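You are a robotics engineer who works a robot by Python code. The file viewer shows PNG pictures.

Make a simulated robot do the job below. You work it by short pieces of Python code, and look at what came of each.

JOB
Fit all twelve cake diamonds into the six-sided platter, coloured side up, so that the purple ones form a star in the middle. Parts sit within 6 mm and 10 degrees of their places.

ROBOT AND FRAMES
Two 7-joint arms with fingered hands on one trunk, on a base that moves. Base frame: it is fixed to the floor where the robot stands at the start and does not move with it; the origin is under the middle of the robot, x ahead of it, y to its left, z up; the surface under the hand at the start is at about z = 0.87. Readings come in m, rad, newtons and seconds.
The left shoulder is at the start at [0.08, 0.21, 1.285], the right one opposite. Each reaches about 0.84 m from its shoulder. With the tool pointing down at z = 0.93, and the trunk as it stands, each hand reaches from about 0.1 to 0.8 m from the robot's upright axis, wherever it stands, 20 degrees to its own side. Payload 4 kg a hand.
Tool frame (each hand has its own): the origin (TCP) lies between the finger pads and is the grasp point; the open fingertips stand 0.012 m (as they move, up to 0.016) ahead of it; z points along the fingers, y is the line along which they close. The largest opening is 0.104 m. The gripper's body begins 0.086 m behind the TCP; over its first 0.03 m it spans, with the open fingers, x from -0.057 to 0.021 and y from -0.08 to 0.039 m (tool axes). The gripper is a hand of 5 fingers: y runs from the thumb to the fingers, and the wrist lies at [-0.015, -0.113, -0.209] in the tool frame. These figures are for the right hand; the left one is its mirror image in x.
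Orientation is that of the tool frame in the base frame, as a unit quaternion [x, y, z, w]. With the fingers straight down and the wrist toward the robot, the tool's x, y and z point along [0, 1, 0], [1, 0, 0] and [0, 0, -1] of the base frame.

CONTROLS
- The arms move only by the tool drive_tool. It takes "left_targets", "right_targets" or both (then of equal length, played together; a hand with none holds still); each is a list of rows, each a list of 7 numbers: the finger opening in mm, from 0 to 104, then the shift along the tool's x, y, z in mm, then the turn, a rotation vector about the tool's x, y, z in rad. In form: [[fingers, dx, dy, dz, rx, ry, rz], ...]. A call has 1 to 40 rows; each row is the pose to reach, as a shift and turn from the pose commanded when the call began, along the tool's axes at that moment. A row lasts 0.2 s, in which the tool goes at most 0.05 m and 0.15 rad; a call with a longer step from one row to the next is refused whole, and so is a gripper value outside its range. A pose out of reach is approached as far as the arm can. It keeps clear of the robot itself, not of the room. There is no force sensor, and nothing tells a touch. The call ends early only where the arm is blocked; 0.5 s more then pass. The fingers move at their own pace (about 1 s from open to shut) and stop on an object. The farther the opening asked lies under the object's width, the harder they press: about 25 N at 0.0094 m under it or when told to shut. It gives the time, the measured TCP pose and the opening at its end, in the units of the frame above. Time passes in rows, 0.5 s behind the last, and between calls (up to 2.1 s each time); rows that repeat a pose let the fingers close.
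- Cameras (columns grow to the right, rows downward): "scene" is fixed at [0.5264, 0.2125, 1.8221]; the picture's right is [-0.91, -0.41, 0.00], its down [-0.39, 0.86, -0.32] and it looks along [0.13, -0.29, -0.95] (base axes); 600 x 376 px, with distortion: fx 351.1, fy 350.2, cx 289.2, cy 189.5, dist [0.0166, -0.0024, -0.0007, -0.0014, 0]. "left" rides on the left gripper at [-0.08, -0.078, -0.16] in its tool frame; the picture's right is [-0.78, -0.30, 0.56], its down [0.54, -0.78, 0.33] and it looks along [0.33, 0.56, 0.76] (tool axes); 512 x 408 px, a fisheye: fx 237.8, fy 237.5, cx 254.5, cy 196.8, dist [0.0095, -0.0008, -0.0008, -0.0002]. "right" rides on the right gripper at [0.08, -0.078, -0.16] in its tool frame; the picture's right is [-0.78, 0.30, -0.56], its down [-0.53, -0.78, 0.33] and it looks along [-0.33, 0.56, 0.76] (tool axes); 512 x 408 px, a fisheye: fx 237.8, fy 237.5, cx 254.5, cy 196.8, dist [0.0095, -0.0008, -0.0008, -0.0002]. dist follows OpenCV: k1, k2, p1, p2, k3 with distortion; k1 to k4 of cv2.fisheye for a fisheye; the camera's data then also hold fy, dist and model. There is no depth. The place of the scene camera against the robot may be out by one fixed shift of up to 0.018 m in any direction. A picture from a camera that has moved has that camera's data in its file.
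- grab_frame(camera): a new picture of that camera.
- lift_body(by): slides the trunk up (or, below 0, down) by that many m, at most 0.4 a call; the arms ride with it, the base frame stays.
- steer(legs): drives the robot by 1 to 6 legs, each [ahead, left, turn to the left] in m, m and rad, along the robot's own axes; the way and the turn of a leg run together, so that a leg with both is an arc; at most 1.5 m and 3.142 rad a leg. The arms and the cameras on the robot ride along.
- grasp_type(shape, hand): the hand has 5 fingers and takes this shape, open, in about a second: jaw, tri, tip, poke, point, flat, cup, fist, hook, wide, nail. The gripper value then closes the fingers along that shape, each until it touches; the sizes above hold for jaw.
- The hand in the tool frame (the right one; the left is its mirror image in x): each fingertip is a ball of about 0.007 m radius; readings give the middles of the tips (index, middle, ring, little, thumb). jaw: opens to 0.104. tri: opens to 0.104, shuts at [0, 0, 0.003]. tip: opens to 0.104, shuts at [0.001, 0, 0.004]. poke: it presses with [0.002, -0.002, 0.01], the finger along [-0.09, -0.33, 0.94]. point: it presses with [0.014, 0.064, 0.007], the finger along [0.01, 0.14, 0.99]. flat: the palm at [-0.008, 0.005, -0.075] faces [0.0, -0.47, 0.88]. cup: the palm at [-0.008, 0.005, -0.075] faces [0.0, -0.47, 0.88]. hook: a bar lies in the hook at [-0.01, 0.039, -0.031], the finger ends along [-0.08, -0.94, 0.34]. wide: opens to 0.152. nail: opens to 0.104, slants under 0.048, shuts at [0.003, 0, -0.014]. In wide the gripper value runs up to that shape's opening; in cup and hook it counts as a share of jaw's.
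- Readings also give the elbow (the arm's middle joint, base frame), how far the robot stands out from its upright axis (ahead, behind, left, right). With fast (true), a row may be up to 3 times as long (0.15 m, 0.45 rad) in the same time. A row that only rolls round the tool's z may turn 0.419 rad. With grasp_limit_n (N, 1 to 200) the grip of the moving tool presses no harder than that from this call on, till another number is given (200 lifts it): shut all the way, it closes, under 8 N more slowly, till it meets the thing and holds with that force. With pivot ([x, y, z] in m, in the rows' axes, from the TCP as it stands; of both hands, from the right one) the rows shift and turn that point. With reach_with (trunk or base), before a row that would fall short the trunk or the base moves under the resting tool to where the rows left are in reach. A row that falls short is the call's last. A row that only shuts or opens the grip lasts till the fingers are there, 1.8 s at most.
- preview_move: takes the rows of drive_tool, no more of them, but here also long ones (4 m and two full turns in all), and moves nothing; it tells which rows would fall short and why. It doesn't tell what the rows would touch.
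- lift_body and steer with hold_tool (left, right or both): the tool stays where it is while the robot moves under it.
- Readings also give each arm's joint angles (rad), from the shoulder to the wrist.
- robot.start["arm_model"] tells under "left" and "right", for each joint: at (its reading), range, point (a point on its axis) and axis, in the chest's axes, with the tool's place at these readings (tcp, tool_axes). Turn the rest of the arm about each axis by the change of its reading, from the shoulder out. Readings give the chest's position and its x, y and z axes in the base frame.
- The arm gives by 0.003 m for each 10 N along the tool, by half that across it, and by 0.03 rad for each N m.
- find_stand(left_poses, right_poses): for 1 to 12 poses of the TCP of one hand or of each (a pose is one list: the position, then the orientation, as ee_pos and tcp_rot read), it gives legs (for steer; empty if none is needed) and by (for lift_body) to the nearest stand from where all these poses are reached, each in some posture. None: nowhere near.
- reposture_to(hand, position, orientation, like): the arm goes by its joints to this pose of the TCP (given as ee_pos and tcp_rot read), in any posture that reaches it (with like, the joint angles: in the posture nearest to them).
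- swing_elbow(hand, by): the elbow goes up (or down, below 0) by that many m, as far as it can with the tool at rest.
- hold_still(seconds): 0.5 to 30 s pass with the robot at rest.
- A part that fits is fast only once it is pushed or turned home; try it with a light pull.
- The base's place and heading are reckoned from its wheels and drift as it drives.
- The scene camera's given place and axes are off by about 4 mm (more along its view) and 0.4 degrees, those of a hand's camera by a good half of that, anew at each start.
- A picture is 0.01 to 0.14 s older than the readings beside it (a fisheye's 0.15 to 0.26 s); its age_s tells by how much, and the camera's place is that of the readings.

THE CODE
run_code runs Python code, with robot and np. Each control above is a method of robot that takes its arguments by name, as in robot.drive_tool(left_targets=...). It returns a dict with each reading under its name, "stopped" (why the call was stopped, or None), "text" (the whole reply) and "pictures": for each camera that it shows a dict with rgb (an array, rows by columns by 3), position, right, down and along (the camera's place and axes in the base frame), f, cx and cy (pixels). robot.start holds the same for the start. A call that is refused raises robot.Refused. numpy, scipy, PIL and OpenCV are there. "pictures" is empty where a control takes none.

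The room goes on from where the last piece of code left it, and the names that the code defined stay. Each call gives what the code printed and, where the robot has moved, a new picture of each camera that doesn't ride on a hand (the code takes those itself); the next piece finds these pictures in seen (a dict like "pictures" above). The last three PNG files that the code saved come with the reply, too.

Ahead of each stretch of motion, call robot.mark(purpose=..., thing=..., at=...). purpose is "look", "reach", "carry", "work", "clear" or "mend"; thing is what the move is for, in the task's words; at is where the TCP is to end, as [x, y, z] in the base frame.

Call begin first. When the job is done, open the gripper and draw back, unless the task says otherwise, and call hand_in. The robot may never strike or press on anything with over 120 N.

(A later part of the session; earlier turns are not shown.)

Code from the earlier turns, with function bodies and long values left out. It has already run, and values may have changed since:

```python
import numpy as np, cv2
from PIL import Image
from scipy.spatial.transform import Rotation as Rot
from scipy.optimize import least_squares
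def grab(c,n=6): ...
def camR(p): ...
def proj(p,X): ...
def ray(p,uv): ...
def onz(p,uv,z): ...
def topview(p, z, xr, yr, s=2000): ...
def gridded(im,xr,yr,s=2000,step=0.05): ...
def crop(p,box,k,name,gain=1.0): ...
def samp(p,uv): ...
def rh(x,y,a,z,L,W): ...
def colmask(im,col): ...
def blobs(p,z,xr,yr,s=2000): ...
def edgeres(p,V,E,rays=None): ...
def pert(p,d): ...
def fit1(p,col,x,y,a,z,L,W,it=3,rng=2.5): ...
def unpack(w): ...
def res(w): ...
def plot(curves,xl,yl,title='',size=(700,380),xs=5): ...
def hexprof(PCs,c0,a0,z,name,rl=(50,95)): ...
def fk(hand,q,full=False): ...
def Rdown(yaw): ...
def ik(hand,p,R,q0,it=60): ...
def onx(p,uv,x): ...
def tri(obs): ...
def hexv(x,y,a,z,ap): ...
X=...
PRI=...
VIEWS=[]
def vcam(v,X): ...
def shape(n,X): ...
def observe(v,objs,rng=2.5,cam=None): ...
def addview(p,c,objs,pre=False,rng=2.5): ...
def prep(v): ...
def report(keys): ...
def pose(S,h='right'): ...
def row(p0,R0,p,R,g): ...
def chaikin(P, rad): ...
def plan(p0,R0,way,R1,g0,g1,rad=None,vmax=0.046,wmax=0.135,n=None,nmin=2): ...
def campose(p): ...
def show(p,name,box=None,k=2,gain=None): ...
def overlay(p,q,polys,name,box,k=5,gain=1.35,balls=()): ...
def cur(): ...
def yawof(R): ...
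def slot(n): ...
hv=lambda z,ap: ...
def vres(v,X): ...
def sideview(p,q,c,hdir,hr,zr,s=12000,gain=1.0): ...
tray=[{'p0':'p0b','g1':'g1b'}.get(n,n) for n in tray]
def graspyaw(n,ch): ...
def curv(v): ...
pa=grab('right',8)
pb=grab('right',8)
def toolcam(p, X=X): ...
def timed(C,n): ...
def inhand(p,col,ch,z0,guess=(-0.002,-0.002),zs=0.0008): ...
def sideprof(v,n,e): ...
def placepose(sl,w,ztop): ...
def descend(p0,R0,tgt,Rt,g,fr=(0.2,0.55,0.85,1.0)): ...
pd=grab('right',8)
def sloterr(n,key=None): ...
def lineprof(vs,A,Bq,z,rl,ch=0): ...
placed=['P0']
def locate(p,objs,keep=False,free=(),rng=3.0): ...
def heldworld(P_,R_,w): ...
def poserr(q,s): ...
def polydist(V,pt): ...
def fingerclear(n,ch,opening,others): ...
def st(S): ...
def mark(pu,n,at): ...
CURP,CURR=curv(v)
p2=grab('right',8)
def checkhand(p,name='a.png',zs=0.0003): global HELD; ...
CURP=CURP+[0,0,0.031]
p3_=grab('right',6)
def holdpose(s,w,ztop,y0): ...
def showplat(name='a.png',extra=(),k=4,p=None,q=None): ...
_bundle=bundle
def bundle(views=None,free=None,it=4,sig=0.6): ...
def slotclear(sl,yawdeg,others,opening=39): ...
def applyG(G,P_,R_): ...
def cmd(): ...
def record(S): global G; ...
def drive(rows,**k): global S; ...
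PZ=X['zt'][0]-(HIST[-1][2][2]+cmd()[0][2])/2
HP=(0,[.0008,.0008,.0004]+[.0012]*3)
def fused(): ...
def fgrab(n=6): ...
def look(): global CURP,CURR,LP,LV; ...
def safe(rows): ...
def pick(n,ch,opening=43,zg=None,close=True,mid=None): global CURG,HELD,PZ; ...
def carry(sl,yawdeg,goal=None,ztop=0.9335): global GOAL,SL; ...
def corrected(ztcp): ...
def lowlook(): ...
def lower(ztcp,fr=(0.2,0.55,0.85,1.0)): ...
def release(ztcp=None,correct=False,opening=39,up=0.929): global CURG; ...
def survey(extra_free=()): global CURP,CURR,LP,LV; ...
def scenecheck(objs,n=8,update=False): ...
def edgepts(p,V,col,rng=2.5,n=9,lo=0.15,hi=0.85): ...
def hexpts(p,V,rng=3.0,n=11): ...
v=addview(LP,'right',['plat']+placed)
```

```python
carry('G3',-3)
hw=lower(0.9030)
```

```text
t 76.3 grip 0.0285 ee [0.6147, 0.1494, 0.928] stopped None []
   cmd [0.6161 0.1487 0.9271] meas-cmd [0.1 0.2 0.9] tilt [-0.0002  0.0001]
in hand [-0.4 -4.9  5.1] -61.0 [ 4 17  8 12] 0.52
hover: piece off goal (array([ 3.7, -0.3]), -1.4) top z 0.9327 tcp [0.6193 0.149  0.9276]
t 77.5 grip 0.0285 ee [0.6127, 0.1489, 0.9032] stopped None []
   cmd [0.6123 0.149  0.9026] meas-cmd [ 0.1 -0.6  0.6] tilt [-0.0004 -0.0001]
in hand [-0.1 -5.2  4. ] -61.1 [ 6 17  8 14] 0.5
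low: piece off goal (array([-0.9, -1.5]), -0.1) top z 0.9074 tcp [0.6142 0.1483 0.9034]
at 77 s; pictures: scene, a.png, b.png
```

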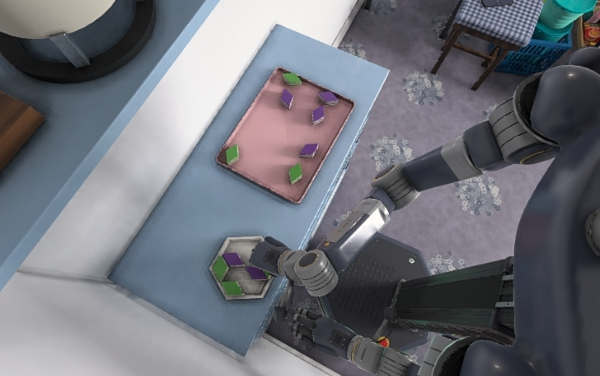

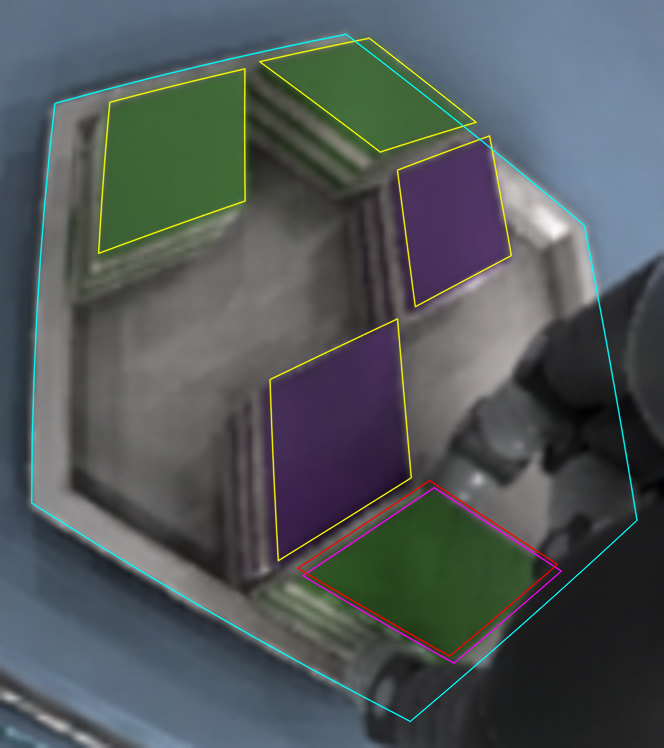

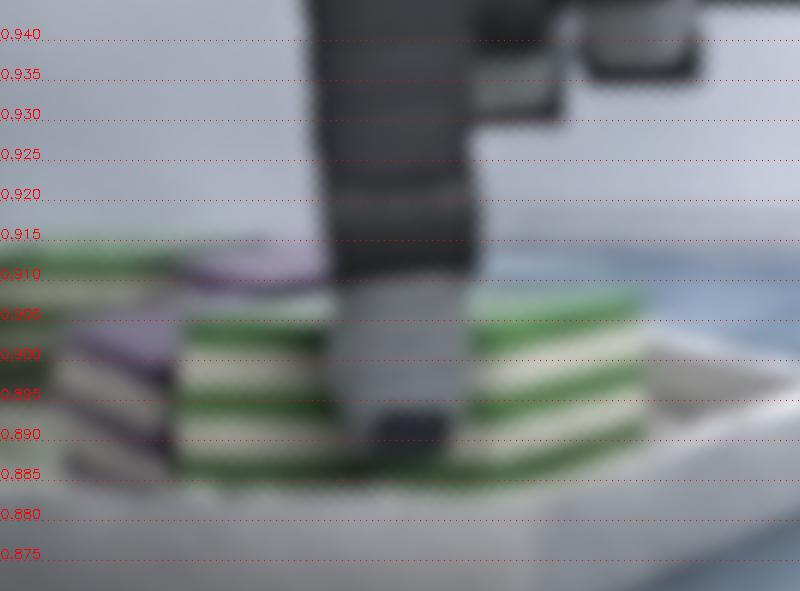

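```python
ph=LP
release()
overlay(ph,toolcam(ph),[(rh(*HELD[2],*X['LW']),(255,255,0))],'b.png',(190,200,300,300),9,gain=1.5)
```

```text
t 79.7 grip 0.0376 ee [0.6118, 0.1494, 0.9283] stopped None []
   cmd [0.6123 0.149  0.929 ] meas-cmd [-0.3  0.3 -0.1] tilt [-0.0006 -0.0001]
P0 (array([-0.4, -2.5]), 2.2) [9 9 9 9] 0.19
G1 (array([-0.5,  0.2]), 0.3) [9 7 9 9] 0.13
G0 (array([-0.8,  1.5]), 0.1) [9 9 9 9] 0.15
P3 (array([-1.1, -0.2]), -0.1) [9 8 7 9] 0.26
G3 (array([-1. ,  0.5]), -0.4) [8 9 9 7] 0.58
view corr [ 0.0026 -0.0005  0.0004 -0.0003 -0.002   0.0001] plat rms 0.56 34
at 80 s; pictures: scene, a.png, b.png
```

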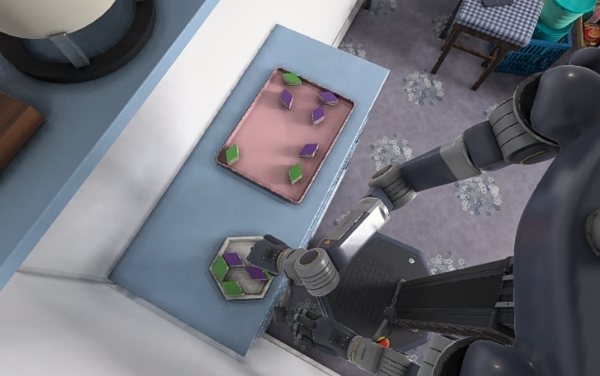

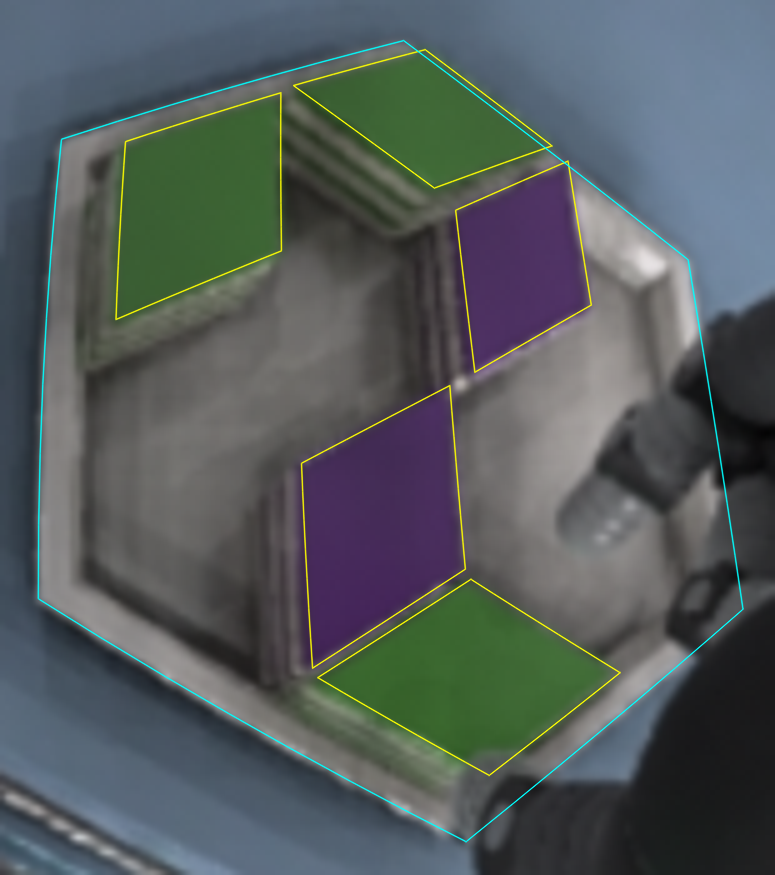

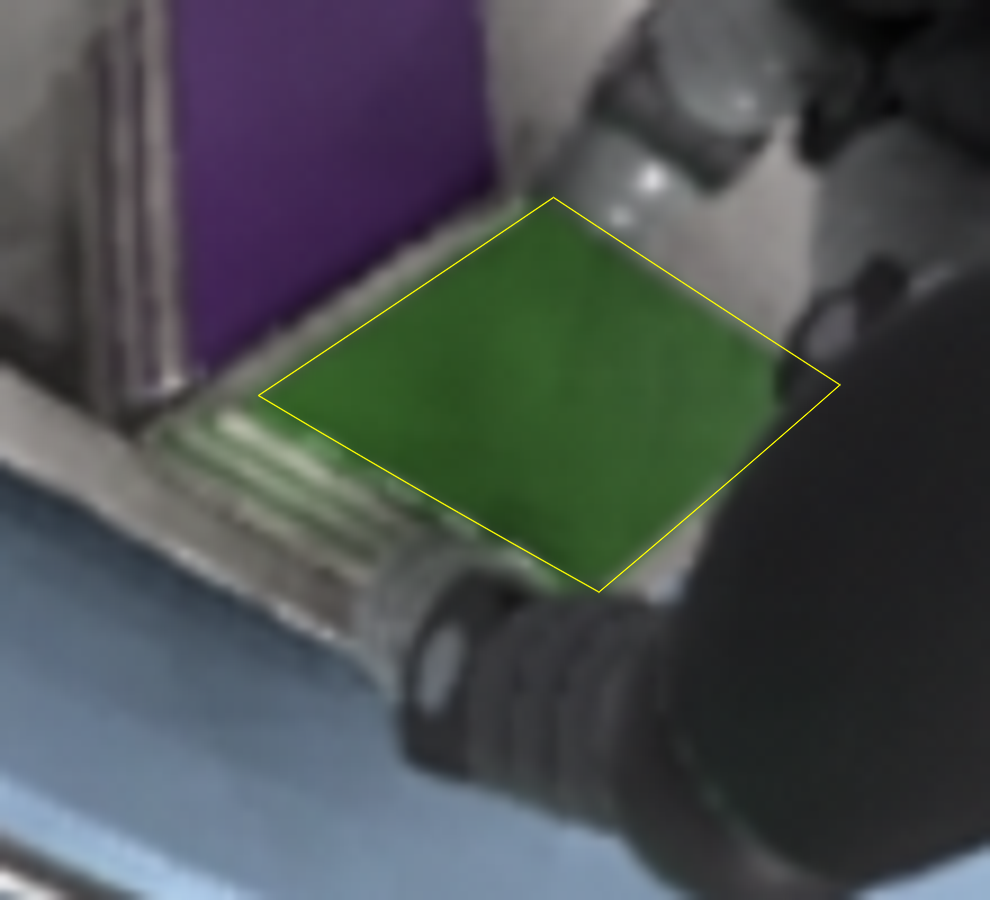

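```python
v=addview(LP,'right',['plat']+placed,rng=4);PRI[v['id']]=HP;X[v['id']]=X[LV['id']].copy()
for k in placed: PRI[k]=(X[k].copy(),[.003,.003,.1])
for rep in range(3):
    observe(v,v['objs'],2.0)
    sd=_bundle(it=2)
report(['mr','ml','zt','zp','tl','LW','bias','rim','plat'])
for vv in VIEWS[5:]: print(vv['c'],np.round(X.get(vv.get('id'),0),4),{n:round(float(np.sqrt(np.mean(r**2))),2) for n,r in vres(vv,X).items()})
for n in placed: print(n,sloterr(n))
r_=vres(v,X)
for n in ('plat','G3'): print(n,[(int(e),round(float(r_[n][v['rc'][n][0]==e].mean()),2)) for e in np.unique(v['rc'][n][0])])
report(tray)
```

```text
mr [ 0.0028 -0.0025 -0.0019 -0.0017 -0.0018 -0.0033] [0.0008 0.0007 0.001  0.0013 0.0013 0.0012]
ml [-0.0011  0.0019  0.0024 -0.0014  0.0012  0.0015] [0.0011 0.0009 0.0011 0.0017 0.0019 0.0016]
zt [0.9023] [0.0012]
zp [0.9028] [0.0012]
tl [0.0037] [0.0002]
LW [0.0642 0.0369] [0.0003 0.0002]
bias [-0.1883 -0.3927 -0.2438] [0.053  0.0395 0.0461]
rim [0.8895 0.0789] [0.0012 0.0002]
plat [0.6677 0.1727] -3.0 [0.6 0.6]
right [-0.0001  0.0003 -0.0004  0.0005 -0.0006  0.0001] {'g0': 0.29, 'g1': 0.25, 'g2': 0.19, 'g3': 0.22, 'g4': 0.1, 'p0': 0.13, 'p1': 0.16, 'p3': 0.34, 'plat': 0.31}
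scene 0 {'plat': 0.14}
right [-0.0001 -0.0001  0.0006  0.0001 -0.0001 -0.0003] {'g0': 0.29, 'g1': 0.41, 'g2': 0.18, 'g3': 0.2, 'g4': 0.11, 'p0': 0.16, 'p1': 0.17, 'p3': 0.31, 'plat': 0.23}
right [-0.0002  0.0003  0.0001  0.      0.0002  0.    ] {'plat': 0.13}
left [-0.      0.0001 -0.      0.0003  0.0002  0.0003] {'plat': 0.28}
right [ 0.001  -0.0006  0.0004  0.0002 -0.0004  0.0003] {'g0': 0.32, 'g1b': 0.51, 'g2': 0.17, 'g3': 0.18, 'g4': 0.13, 'g5': 0.35, 'p0b': 0.19, 'p1': 0.15, 'p2': 0.14, 'p3': 0.25, 'p4': 0.09}
right [-0.0009  0.0014  0.0003  0.0008  0.0005  0.0005] {'plat': 0.13}
right [-0.0005 -0.0013 -0.0007 -0.0015  0.0005 -0.    ] {'plat': 0.13, 'P0': 0.43}
left [-0.      0.0001 -0.0001  0.0002  0.0004  0.0003] {'plat': 0.33}
right [-0.0002 -0.0004 -0.0001 -0.      0.0001 -0.0002] {'plat': 0.09, 'G1': 0.63, 'P3': 0.31}
right [ 0.0017 -0.0002  0.0003 -0.0006 -0.0011  0.    ] {'plat': 0.44, 'P0': 0.21, 'G1': 0.17, 'G0': 0.16, 'P3': 0.31, 'G3': 0.57}
P0 (array([ 0. , -2.5]), 1.7)
G1 (array([-0.4,  0.4]), 0.0)
G0 (array([-0.5,  1.6]), 0.1)
P3 (array([-0.6, -0.1]), -0.6)
G3 (array([-0.6,  0.6]), -0.3)
plat [(0, -0.36), (1, 0.07), (2, -0.0), (3, 0.13), (4, -0.09), (5, -0.08)]
G3 [(0, -0.26), (1, 0.09), (2, -0.35), (3, 0.19)]
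g0 [ 0.8429 -0.0941] -88.2 [0.6 0.6]
g3 [ 0.6552 -0.1168] -85.9 [0.6 0.6]
g5 [ 0.7923 -0.3964] -0.8 [0.8 0.8]
p2 [ 0.7785 -0.3267] -52.9 [0.7 0.7]
p3 [ 0.6484 -0.1974] 56.9 [0.6 0.6]
p4 [ 0.67   -0.3154] 86.7 [0.7 0.7]
p5 [ 0.6655 -0.3811] 5.0 [0.9 0.8]
at 80 s; pictures: none, as the robot has not moved
```

```python
MID=np.array([-0.001,-0.0015,0.])
p=pick('g3',1)
```

```text
t 83.6 grip 0.0287 ee [0.6564, -0.117, 0.8969] stopped None []
   cmd [ 0.657  -0.1166  0.8962] meas-cmd [ 0.4 -0.4 -0.5] tilt [0.0001 0.    ]
in hand [-1.3 -2.4  5.5] -60.7 [ 5 21 10 15] 0.32
[[-0.0004, 0.0197, 0.0038], [0.0004, -0.0232, 0.0029]]
at 84 s; pictures: scene, c.png
```

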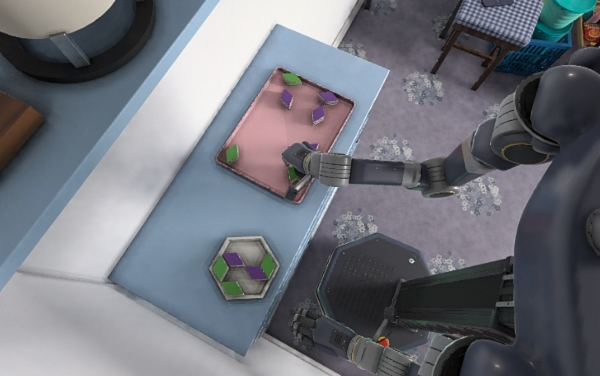

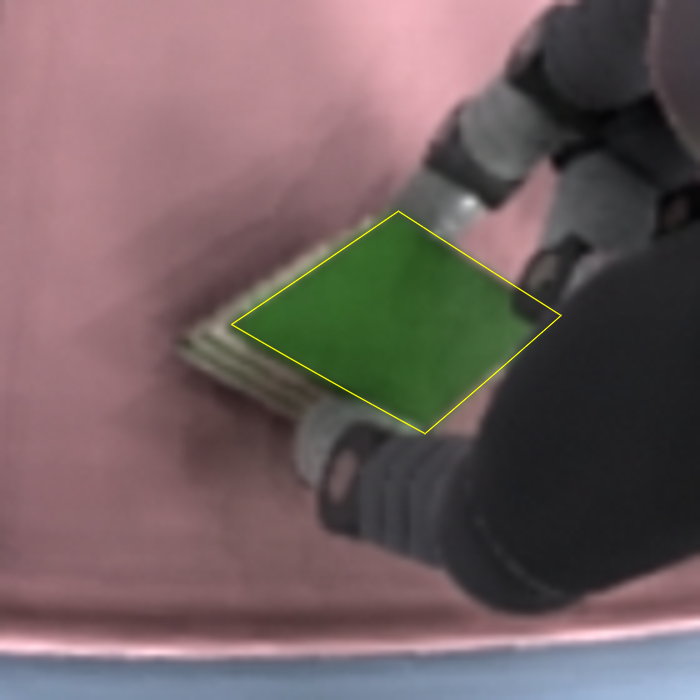

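```python
def outward(sl,d):
    s=slot(sl);u=s[:2]-X['plat'][:2];s[:2]+=u/np.linalg.norm(u)*d;return s
carry('G4',57,goal=outward('G4',0.0012))
hw=lower(0.9026)
```

```text
t 87.9 grip 0.0279 ee [0.6631, 0.1152, 0.9275] stopped None []
   cmd [0.6632 0.114  0.928 ] meas-cmd [0.4 0.5 0.1] tilt [ 0.     -0.0001]
in hand [-0.6 -3.1  4.5] -60.6 [ 5 20  9 13] 0.25
hover: piece off goal (array([ 0.2, -0.8]), 0.2) top z 0.9326 tcp [0.6624 0.113  0.9282]
t 88.9 grip 0.0279 ee [0.6629, 0.1139, 0.902] stopped None []
   cmd [0.663  0.1148 0.9024] meas-cmd [-0.4  0.  -0. ] tilt [-0.     -0.0002]
in hand [-0.7 -3.1  4.5] -60.5 [ 5 20  9 13] 0.25
low: piece off goal (array([1. , 0.3]), 0.3) top z 0.9084 tcp [0.6632 0.1142 0.9039]
at 89 s; pictures: scene, a.png, b.png
```

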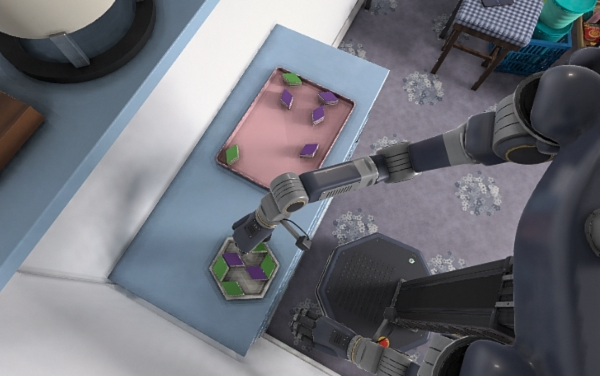

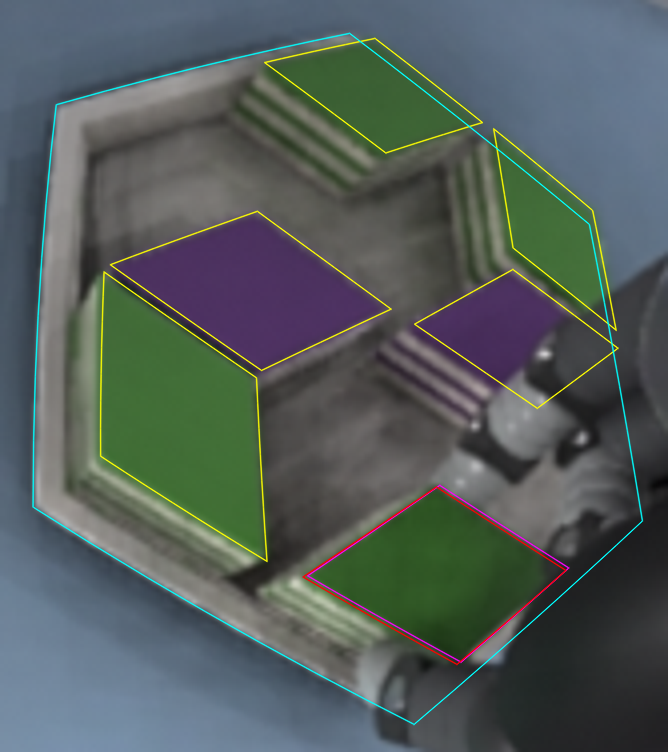

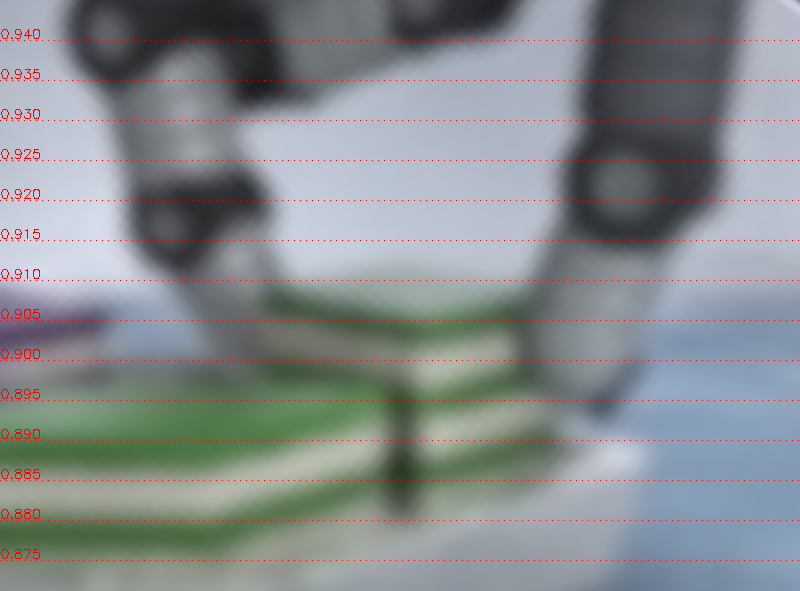

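```python
release(0.9024,correct=True)
print(fingerclear('g0',-1,39,tray))
```

```text
t 91.6 grip 0.0369 ee [0.66, 0.1153, 0.9295] stopped None []
   cmd [0.6619 0.1145 0.929 ] meas-cmd [-0.8  0.6  0.5] tilt [-0.0001 -0.    ]
P0 (array([-0.1, -2.3]), 1.1) [5 3 9 0] 0.29
G1 (array([-0.8,  1. ]), 0.7) [9 9 9 9] 0.15
G0 (array([0.1, 1.2]), -0.8) [9 7 5 9] 0.19
P3 (array([-0.8,  0.2]), -0.5) [9 9 9 6] 0.13
G3 (array([-0.6,  1.1]), 0.7) [8 9 9 9] 0.15
G4 (array([-1. , -0.5]), -0.4) [8 9 9 9] 0.35
view corr [-0.0002 -0.0009 -0.     -0.0007 -0.0001 -0.0002] plat rms 0.4 38
(32, [(211.6, 'p3'), (153.2, 'p3')])
at 92 s; pictures: scene, a.png
```

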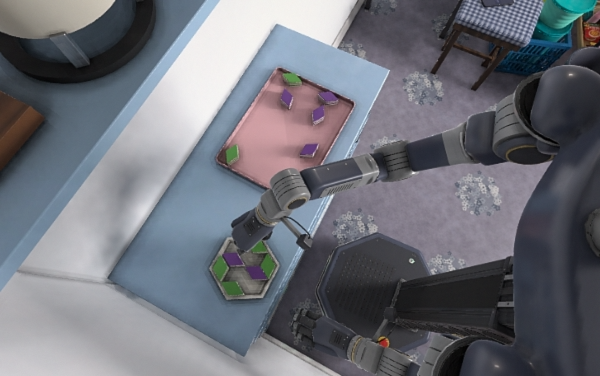

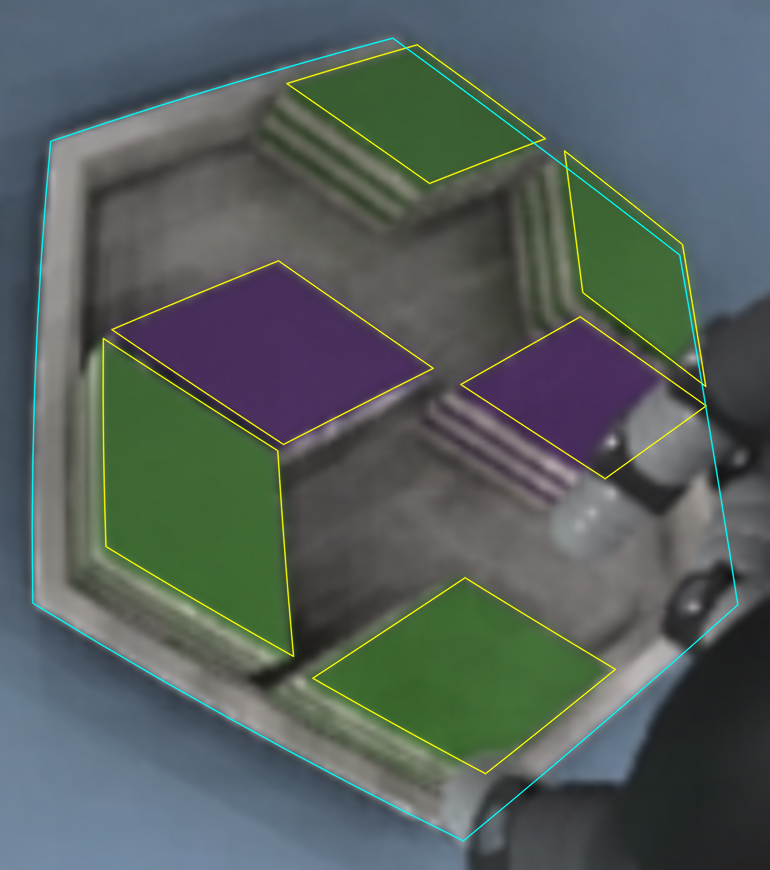

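```python
p=pick('g0',-1,opening=40,mid=np.array([0.0005,-0.001,0]))
```

```text
t 95.3 grip 0.025 ee [0.8429, -0.0948, 0.8941] stopped None []
   cmd [ 0.8439 -0.0941  0.8961] meas-cmd [-0.5 -0.9 -1.8] tilt [-0.0002  0.0001]
in hand [-2.5 -0.2  6.9] 58.5 [21  0 13 10] 0.46
[[-0.0001, 0.0201, 0.0047], [0.0, -0.0228, 0.0027]]
at 95 s; pictures: scene, c.png
```

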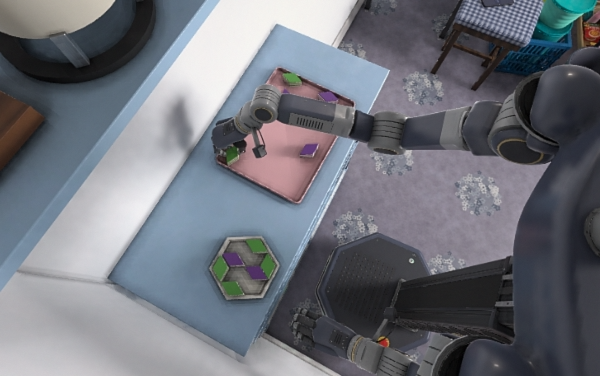

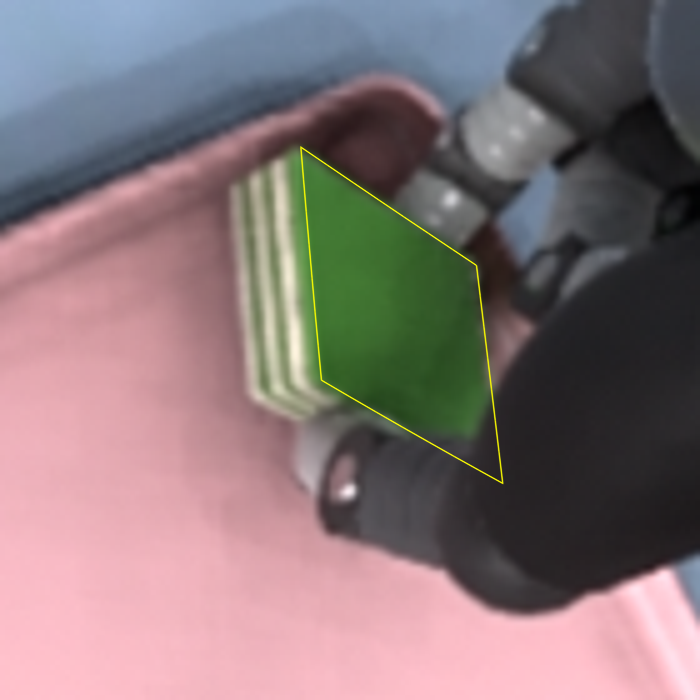

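```python
FM=np.zeros((408,512),np.uint8)
for poly in ([(227,262),(232,257),(240,256),(248,262),(261,263),(265,252),(279,234),(330,222),(330,320),(227,290)],[(248,221),(256,203),(285,203),(263,232),(260,231)],[(271,230),(290,215),(290,246),(272,246)]):
    cv2.fillPoly(FM,[np.array(poly)],1)
def body(w):
    # w: x,y,yaw,z,tiltx,tilty -> top corners, down vector
    Rt_=Rot.from_rotvec([w[4],w[5],0]).as_matrix();V=rh(0,0,w[2],0,*X['LW'])@Rt_.T+[w[0],w[1],w[3]];return V,-Rt_[:,2]
def inhand6(p,col,w0,z0,zs=0.001,draw=None):
    q=toolcam(p);w=np.r_[w0[:4],0,0] if len(w0)==4 else np.array(w0);C=q['position']
    for rng in (3,2,2):
        V,dn=body(w);F=[]
        for e,u in edgepts(q,V,col,rng,n=25,lo=0.05,hi=0.95):
            if FM[int(round(u[1])),int(round(u[0]))]: continue
            vis=(C-V[e])@np.cross(V[(e+1)%4]-V[e],[0,0,1.])>0
            F.append((e,X['tl'][0] if vis else 0,u,X['bias'][2],1.0 if not vis else 0.7))
        for e in range(4):
            A,Bq=V[e],V[(e+1)%4];nr=np.cross(Bq-A,[0,0,1.]);nr/=np.linalg.norm(nr)
            if (C-A)@nr/(C-A)[2]<0.3: continue
            ds=np.arange(0,28,0.1)/1e3
            for f in np.linspace(0.08,0.92,18):
                U=proj(q,A+(Bq-A)*f+ds[:,None]*dn);pr=samp(q,U);sg=pr[:,2 if col=='G' else 1]
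                for d0,sgn in ((0.006,1),(0.010,-1),(0.014,1),(0.018,-1)):
                    i=int(round(d0*1e4));seg=sgn*sg[i-28:i+29];j=np.argmax(seg)
                    if j<3 or j>53 or seg[j]-max(seg[0],seg[-1])<2: continue
                    lo_,hi_=max(0,i-28+j-15),i-28+j+16;c=np.polyfit(np.arange(lo_,hi_),sgn*sg[lo_:hi_],2)
                    if c[0]>=0: continue
                    k=-c[1]/2/c[0]
                    if abs(k-(i-28+j))>8: continue
                    u=proj(q,A+(Bq-A)*f+k*1e-4*dn)
                    if FM[int(round(u[1])),int(round(u[0]))]: continue
                    F.append((e,d0+STR,u,0,0.6))
        e_=np.array([a[0] for a in F]);d_=np.array([a[1] for a in F]);R=ray(q,np.array([a[2] for a in F]));b_=np.array([a[3] for a in F]);wt=np.array([a[4] for a in F])
        def f(w):
            V,dn=body(w);A=V[e_]+d_[:,None]*dn-C;Bq=V[(e_+1)%4]+d_[:,None]*dn-C;N=np.cross(A,Bq);N/=np.linalg.norm(N,axis=1)[:,None]
            sg=-np.sign(N@(V.mean(0)-C))
            return np.r_[((R*N).sum(1)*sg*q['f']-b_)*wt,(w[3]-z0)/zs*0.8,w[4:]/0.03*0.8]
        r=least_squares(f,w,loss='soft_l1',f_scale=0.4,x_scale=[1e-3,1e-3,.03,1e-3,.03,.03]);w=r.x
    if draw:
        V,dn=body(w);im=overlay(p,q,[(V,(255,255,0)),(V+dn*0.024,(0,255,255))],None,(195,195,295,295),9,gain=1.5)
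        for a in F: cv2.circle(im,tuple(((a[2]-[195,195]+0.5)*9).astype(int)),2,(255,0,0),-1)
        Image.fromarray(im).save(draw)
    return w,np.bincount(e_,minlength=4),float(np.sqrt(np.mean(r.fun[:-3]**2)))
STR=-0.0002
def pw(w): return 'xy %s yaw %.1f z %.1f tilt %s'%(np.round(w[:2]*1e3,1),np.degrees(w[2]),w[3]*1e3,np.round(np.degrees(w[4:]),1))
for nm,p_,col,a,z0,dr in (('g0',p,'G',60,PZ,'a.png'),('g4low',ph,'G',-60,0.0065,'b.png'),('p1 tray',pa,'P',-60,0.0078,None),('p1 lifted',pb,'P',-60,0.0078,None),('p1 low',pd,'P',-60,0.0078,None),('g2 tray',p2,'G',-60,0.006,None),('g2 up',p3_,'G',-60,0.006,None)):
    w,cnt,rm=inhand6(p_,col,np.array([-0.0015,-0.002,np.radians(a),z0]),z0,draw=dr);print(nm,round(z0*1e3,1),pw(w),cnt,round(rm,2))
```

```text
g0 7.1 xy [-2.7  0.5] yaw 60.6 z 7.6 tilt [2.6 0.2] [97  2 10 14] 0.3
g4low 6.5 xy [ 0.  -3.4] yaw -60.4 z 5.7 tilt [-0.7  6.5] [ 5 25 49  3] 0.43
p1 tray 7.8 xy [-1.2 -1.7] yaw -60.5 z 7.7 tilt [-0.2  1.5] [ 5 24 51  3] 0.19
p1 lifted 7.8 xy [-1.3 -1.8] yaw -60.4 z 7.5 tilt [0.1 2.2] [ 5 24 51  3] 0.19
p1 low 7.8 xy [-1.4 -1.5] yaw -62.0 z 7.5 tilt [0.1 2.6] [ 4 24 54  3] 0.21
g2 tray 6.0 xy [-1.8 -1.1] yaw -59.7 z 5.7 tilt [0.2 0.9] [ 7 25 29  5] 0.27
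g2 up 6.0 xy [-2.1 -0.8] yaw -59.6 z 5.9 tilt [-0.2  0.5] [ 6 24 52  5] 0.21
at 95 s; pictures: a.png, b.png
```

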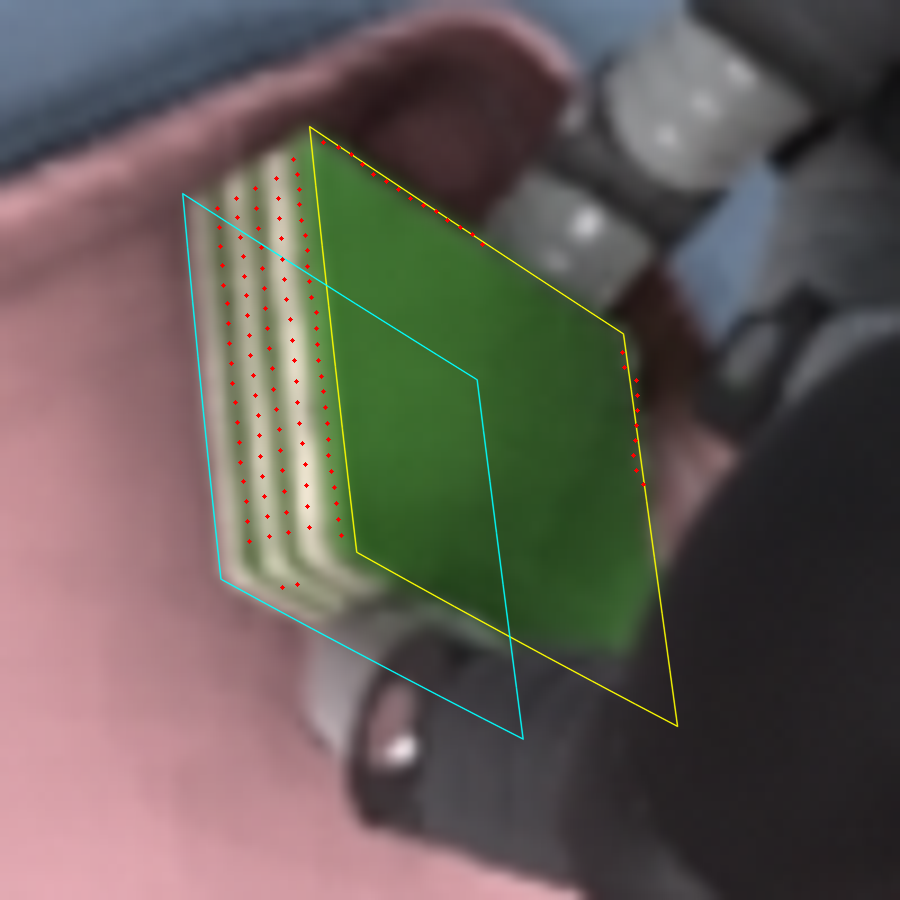

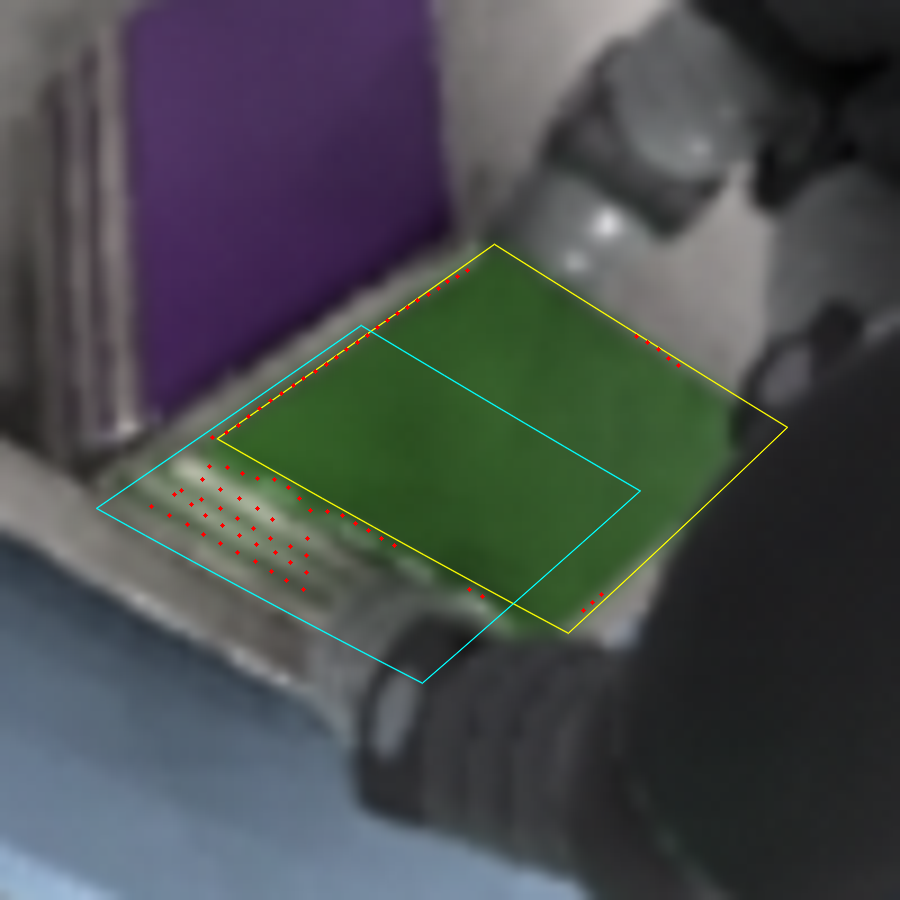

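```python
for STR in (-0.0002,0.0004,0.0009,0.0014):
    print(STR)
    for nm,p_,col,a,z0 in (('g0',p,'G',60,PZ),('p1 tray',pa,'P',-60,0.0078),('g2 tray',p2,'G',-60,0.006)):
        w,cnt,rm=inhand6(p_,col,np.array([-0.0015,-0.001,np.radians(a),z0]),z0);print('  ',nm,round(z0*1e3,1),pw(w),round(rm,3))
```

```text
-0.0002
   g0 7.1 xy [-2.8  0.6] yaw 60.6 z 7.7 tilt [2.5 0.2] 0.307
   p1 tray 7.8 xy [-1.3 -1.7] yaw -60.5 z 7.7 tilt [-0.2  1.5] 0.19
   g2 tray 6.0 xy [-1.8 -1.1] yaw -59.7 z 5.7 tilt [0.2 1. ] 0.267
0.0004
   g0 7.1 xy [-2.6  0.2] yaw 60.4 z 7.4 tilt [2.1 0.1] 0.256
   p1 tray 7.8 xy [-1.2 -1.8] yaw -60.7 z 7.6 tilt [-0.  1.] 0.154
   g2 tray 6.0 xy [-1.7 -1.2] yaw -59.9 z 5.5 tilt [0.4 0.6] 0.237
0.0009
   g0 7.1 xy [-2.4 -0. ] yaw 60.2 z 7.1 tilt [1.6 0.1] 0.216
   p1 tray 7.8 xy [-1.1 -2. ] yaw -60.9 z 7.5 tilt [0.1 0.7] 0.13
   g2 tray 6.0 xy [-1.6 -1.3] yaw -60.0 z 5.3 tilt [0.5 0.3] 0.217
0.0014
   g0 7.1 xy [-2.2 -0.3] yaw 60.0 z 6.7 tilt [1.1 0.1] 0.199
   p1 tray 7.8 xy [-1.  -2.1] yaw -61.0 z 7.4 tilt [0.2 0.2] 0.114
   g2 tray 6.0 xy [-1.5 -1.4] yaw -60.1 z 5.2 tilt [0.6 0.1] 0.21
at 95 s; pictures: none, as the robot has not moved
```

```python
STR=0.0014
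def checkhand(p,name='a.png',zs=0.0008):
    global HELD,W6
    n,ch,w0=HELD
    g=W6 if w0[3]!=0 and W6 is not None else np.array([-0.0015,-0.0015,-ch*np.pi/3,PZ,0,0])
    W6,cnt,rm=inhand6(p,n[0].upper(),g,PZ,zs,draw=name);print('in hand',pw(W6),cnt,round(rm,2))
    V,dn=body(W6);c=V.mean(0)+dn*0.016;w=np.array([c[0],c[1],W6[2],W6[3]]);HELD=(n,ch,w);return w
W6=None;checkhand(p,None)
def shifted(sl,*moves):
    s=slot(sl)
    for d,a in moves: s[:2]+=d/1e3*np.array([np.cos(X['plat'][2]+np.radians(a)),np.sin(X['plat'][2]+np.radians(a))])
    return s
def gaps(q,skip=()):
    # gaps (mm) from a diamond at pose q to the placed ones and the wall
    V=rh(*q,0.9,*X['LW']);out={}
    def sep(A,Bq):
        best=-9
        for P_,Q_ in ((A,Bq),(Bq,A)):
            for e in range(4):
                nr=np.cross(P_[(e+1)%4]-P_[e],[0,0,1.]);nr/=np.linalg.norm(nr);best=max(best,((Q_-P_[e])@nr).min())
        return best
    for o in placed:
        if o in skip: continue
        Vo=shape(o,X);Vo[:,2]=0.9;g=sep(V,Vo)*1e3
        if g<7: out[o]=round(float(g),1)
    for k in range(6):
        a=X['plat'][2]+k*np.pi/3;g=70-((V[:,:2]-X['plat'][:2])@[np.cos(a),np.sin(a)]).max()*1e3
        if g<6: out['wall%d'%(60*k)]=round(float(g),1)
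    return out
goal=shifted('G5',(1.2,-60),(0.2,0));print(gaps(goal))
carry('G5',-3,goal=goal)
hw,_=heldworld(CURP,CURR,HELD[2])
hw=lower(0.9012);print(gaps(hw))
```

```text
in hand xy [-2.2 -0.3] yaw 60.0 z 6.9 tilt [1.1 0.1] [97  2  9 13] 0.2
{'P0': 1.8, 'G0': 6.2, 'G4': 5.6, 'wall0': 1.2, 'wall300': 0.7}
t 98.4 grip 0.0249 ee [0.7202, 0.1409, 0.9266] stopped None []
   cmd [0.721  0.1389 0.9267] meas-cmd [-0.8  0.8  0.7] tilt [-0.     -0.0001]
in hand xy [-0.9 -1.1] yaw 60.2 z 4.6 tilt [0.3 0.6] [97  2 11 14] 0.15
hover: piece off goal (array([ 2.4, -0.1]), 0.5) top z 0.9310 tcp [0.7223 0.1398 0.9264]
t 99.5 grip 0.0255 ee [0.7183, 0.1392, 0.9018] stopped None []
   cmd [0.7186 0.139  0.9014] meas-cmd [ 0.8  0.3 -0.5] tilt [-0.0001 -0.0002]
in hand xy [-0.3 -1. ] yaw 60.3 z 3.9 tilt [-0.9 -0.1] [49  2 11 13] 0.32
low: piece off goal (array([1.1, 0.1]), 0.1) top z 0.9063 tcp [0.7203 0.1404 0.9023]
{'P0': 2.2, 'G0': 6.5, 'G4': 6.7, 'wall0': 0.1, 'wall300': 0.3}
at 100 s; pictures: scene, a.png, b.png
```

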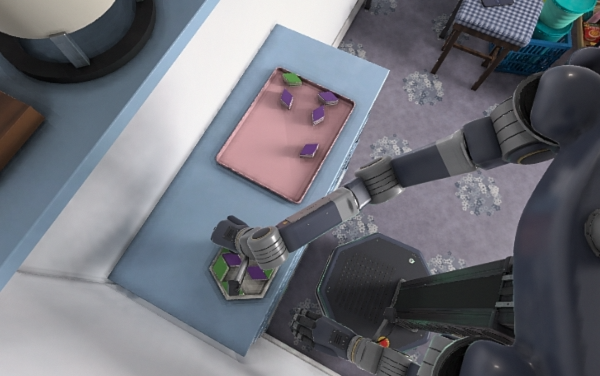

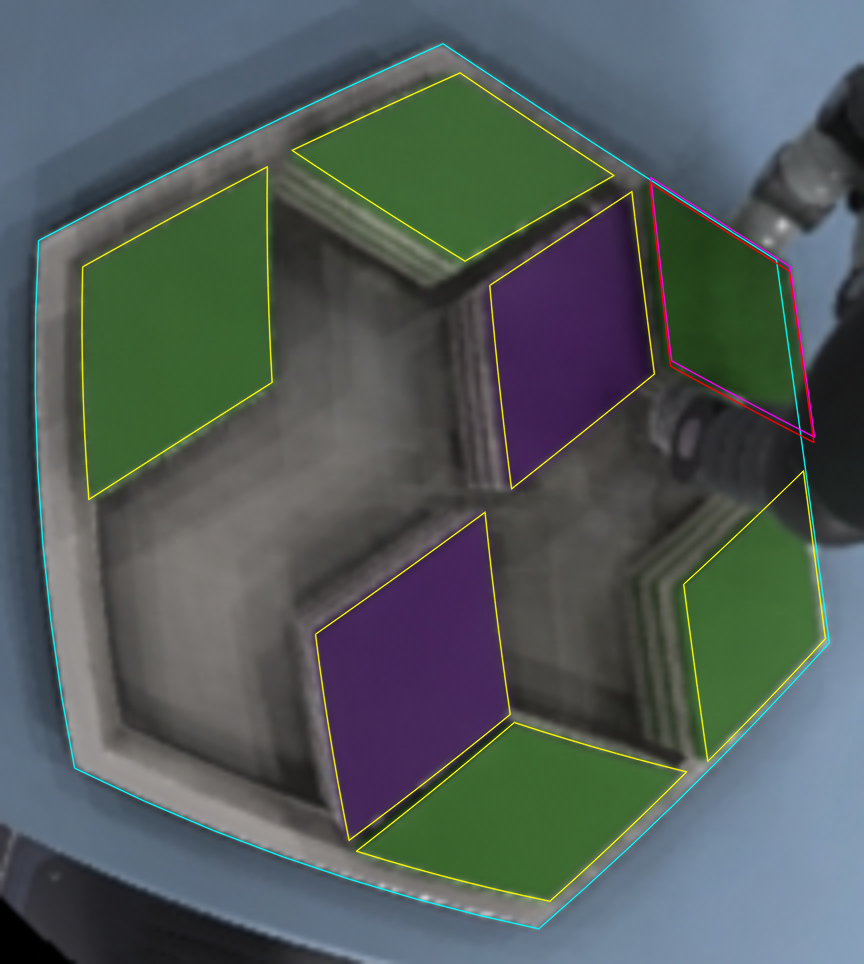

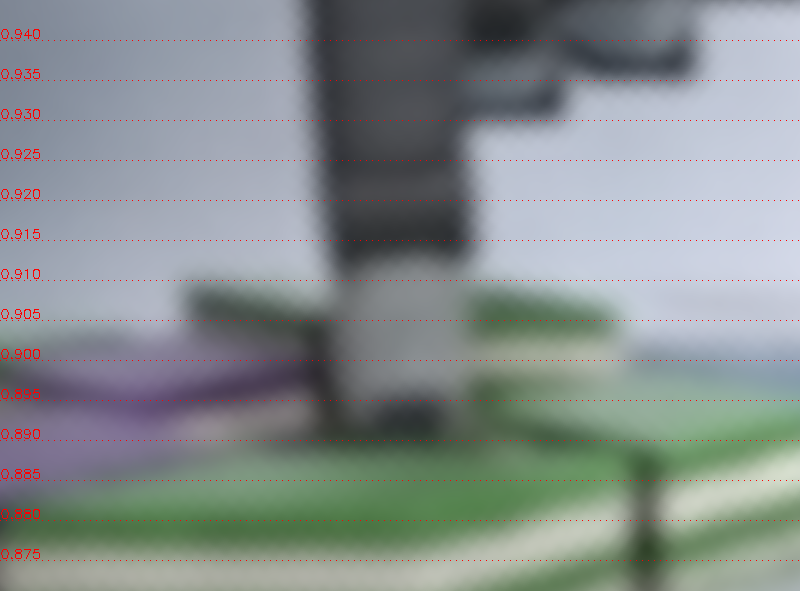

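```python
w=checkhand(LP,None,zs=0.0002);print(poserr(heldworld(CURP,CURR,w)[0],GOAL))
release()
for n in placed: print(n,gaps(X[n],[n]))
```

```text
in hand xy [-2.3  0.1] yaw 60.1 z 7.1 tilt [0.3 0.6] [48  2 11 14] 0.42
(array([-0.9,  1.8]), -0.1)
t 101.6 grip 0.0371 ee [0.7179, 0.1398, 0.9286] stopped None []
   cmd [0.7186 0.139  0.9289] meas-cmd [-0.3  0.5 -1.1] tilt [-0.0002 -0.0004]
P0 (array([-0.6, -2.9]), 1.9) [9 9 8 9] 0.28
G1 (array([-0.2,  0.4]), 0.1) [9 5 6 1] 0.22
G0 (array([0.1, 1.6]), 0.1) [9 4 9 5] 0.18
P3 (array([-1.1, -0.2]), -1.0) [9 7 9 9] 0.29
G3 (array([-1.4,  1. ]), 0.6) [9 9 9 9] 0.36
G4 (array([-2. , -0.4]), -0.4) [7 9 9 7] 0.26
G5 (array([ 1.1, -0.7]), -1.0) [9 4 8 9] 0.56
view corr [ 0.0014 -0.0003 -0.0004 -0.     -0.0007  0.0001] plat rms 0.2 49
P0 {'G0': 5.9, 'P3': 5.7, 'G5': 1.2, 'wall0': 3.7}
G1 {'G0': 4.1, 'wall60': 1.7, 'wall120': 1.6}
G0 {'P0': 5.9, 'G1': 4.1, 'G5': 6.9, 'wall0': 1.9, 'wall60': 0.6}
P3 {'P0': 5.7, 'G3': 1.6, 'wall180': 2.2}
G3 {'P3': 1.6, 'G4': 4.6, 'wall180': 0.3, 'wall240': 2.1}
G4 {'G3': 4.6, 'G5': 6.5, 'wall240': 0.6, 'wall300': 2.4}
G5 {'P0': 1.2, 'G0': 6.9, 'G4': 6.5, 'wall0': 0.4, 'wall300': 0.8}
at 102 s; pictures: scene, a.png
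```

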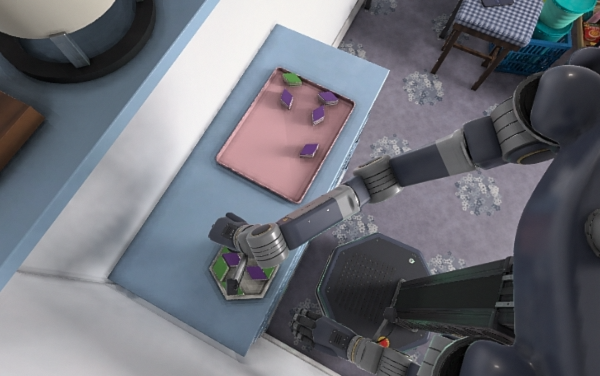

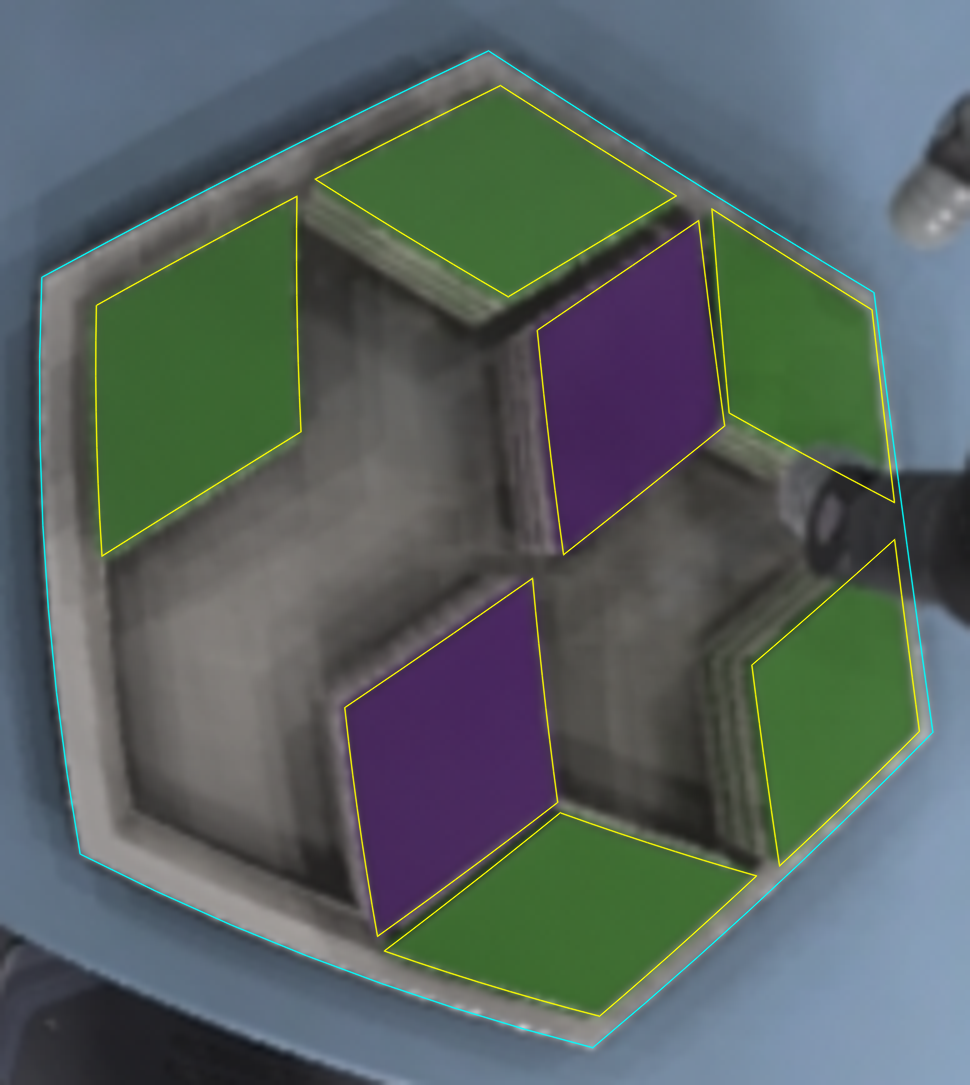

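```python
ps=grab('scene',8);qs=vcam({'p':ps,'c':'scene'},X)
print([(b[0],round(float(b[1]),4),round(float(b[2]),4),round(float(np.degrees(b[3])),1)) for b in blobs(qs,0.901,(0.58,0.9),(-0.45,-0.04))]);report(tray)
def bestfit(sl):
    # pose in the gap that keeps the most room to the placed neighbours, staying near the nominal place
    from scipy.optimize import minimize
    s=slot(sl)
    def f(d):
        g=np.array(list(gapsf(s+d*[1e-3,1e-3,np.pi/180]).values()));return np.sum(np.exp(-g/1.0))+0.01*(d[0]**2+d[1]**2)+0.01*d[2]**2
    d=minimize(f,np.zeros(3),method='Nelder-Mead',options={'initial_simplex':np.vstack([np.zeros(3),np.eye(3)])}).x
    return s+d*[1e-3,1e-3,np.pi/180]
def gapsf(q,extra=None):
    V=rh(*q,0.9,*X['LW']);out={}
    for o in placed:
        Vo=rh(*X[o],0.9,*X['LW']);best=-9
        for P_,Q_ in ((V,Vo),(Vo,V)):
            for e in range(4):
                nr=np.cross(P_[(e+1)%4]-P_[e],[0,0,1.]);nr/=np.linalg.norm(nr);best=max(best,((Q_-P_[e])@nr).min())
        out[o]=best*1e3
    for k in range(6):
        a=X['plat'][2]+k*np.pi/3;out[k]=70-((V[:,:2]-X['plat'][:2])@[np.cos(a),np.sin(a)]).max()*1e3
    return out
g=bestfit('P5');print(poserr(g,slot('P5')),gaps(g))
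MID=np.array([-0.0005,-0.0015,0.]);W6=None
p=pick('p2',1)
```

```text
[('G', 0.7916, -0.3957, -2.5), ('P', 0.7777, -0.3253, -54.2), ('P', 0.6646, -0.3808, 7.9), ('P', 0.6697, -0.3144, 85.5), ('P', 0.648, -0.1964, 55.0)]
g5 [ 0.7923 -0.3964] -0.8 [0.8 0.8]
p2 [ 0.7785 -0.3267] -52.9 [0.7 0.7]
p3 [ 0.6484 -0.1974] 56.9 [0.6 0.6]
p4 [ 0.67   -0.3154] 86.7 [0.7 0.7]
p5 [ 0.6655 -0.3811] 5.0 [0.9 0.8]
(array([-1.9, -1. ]), 2.2) {'P0': 1.7, 'P3': 3.7, 'G4': 1.9, 'G5': 4.0, 'wall300': 3.3}
t 106.9 grip 0.0279 ee [0.7796, -0.326, 0.8962] stopped None []
   cmd [ 0.78   -0.3261  0.8962] meas-cmd [ 0.4  0.1 -0. ] tilt [-0.0001  0.0001]
in hand xy [-1.3 -2.1] yaw -59.9 z 5.9 tilt [0.3 0.3] [ 5 25 12  3] 0.16
[[0.0, 0.0203, 0.0035], [-0.0002, -0.0239, 0.003]]
at 107 s; pictures: scene, c.png
```

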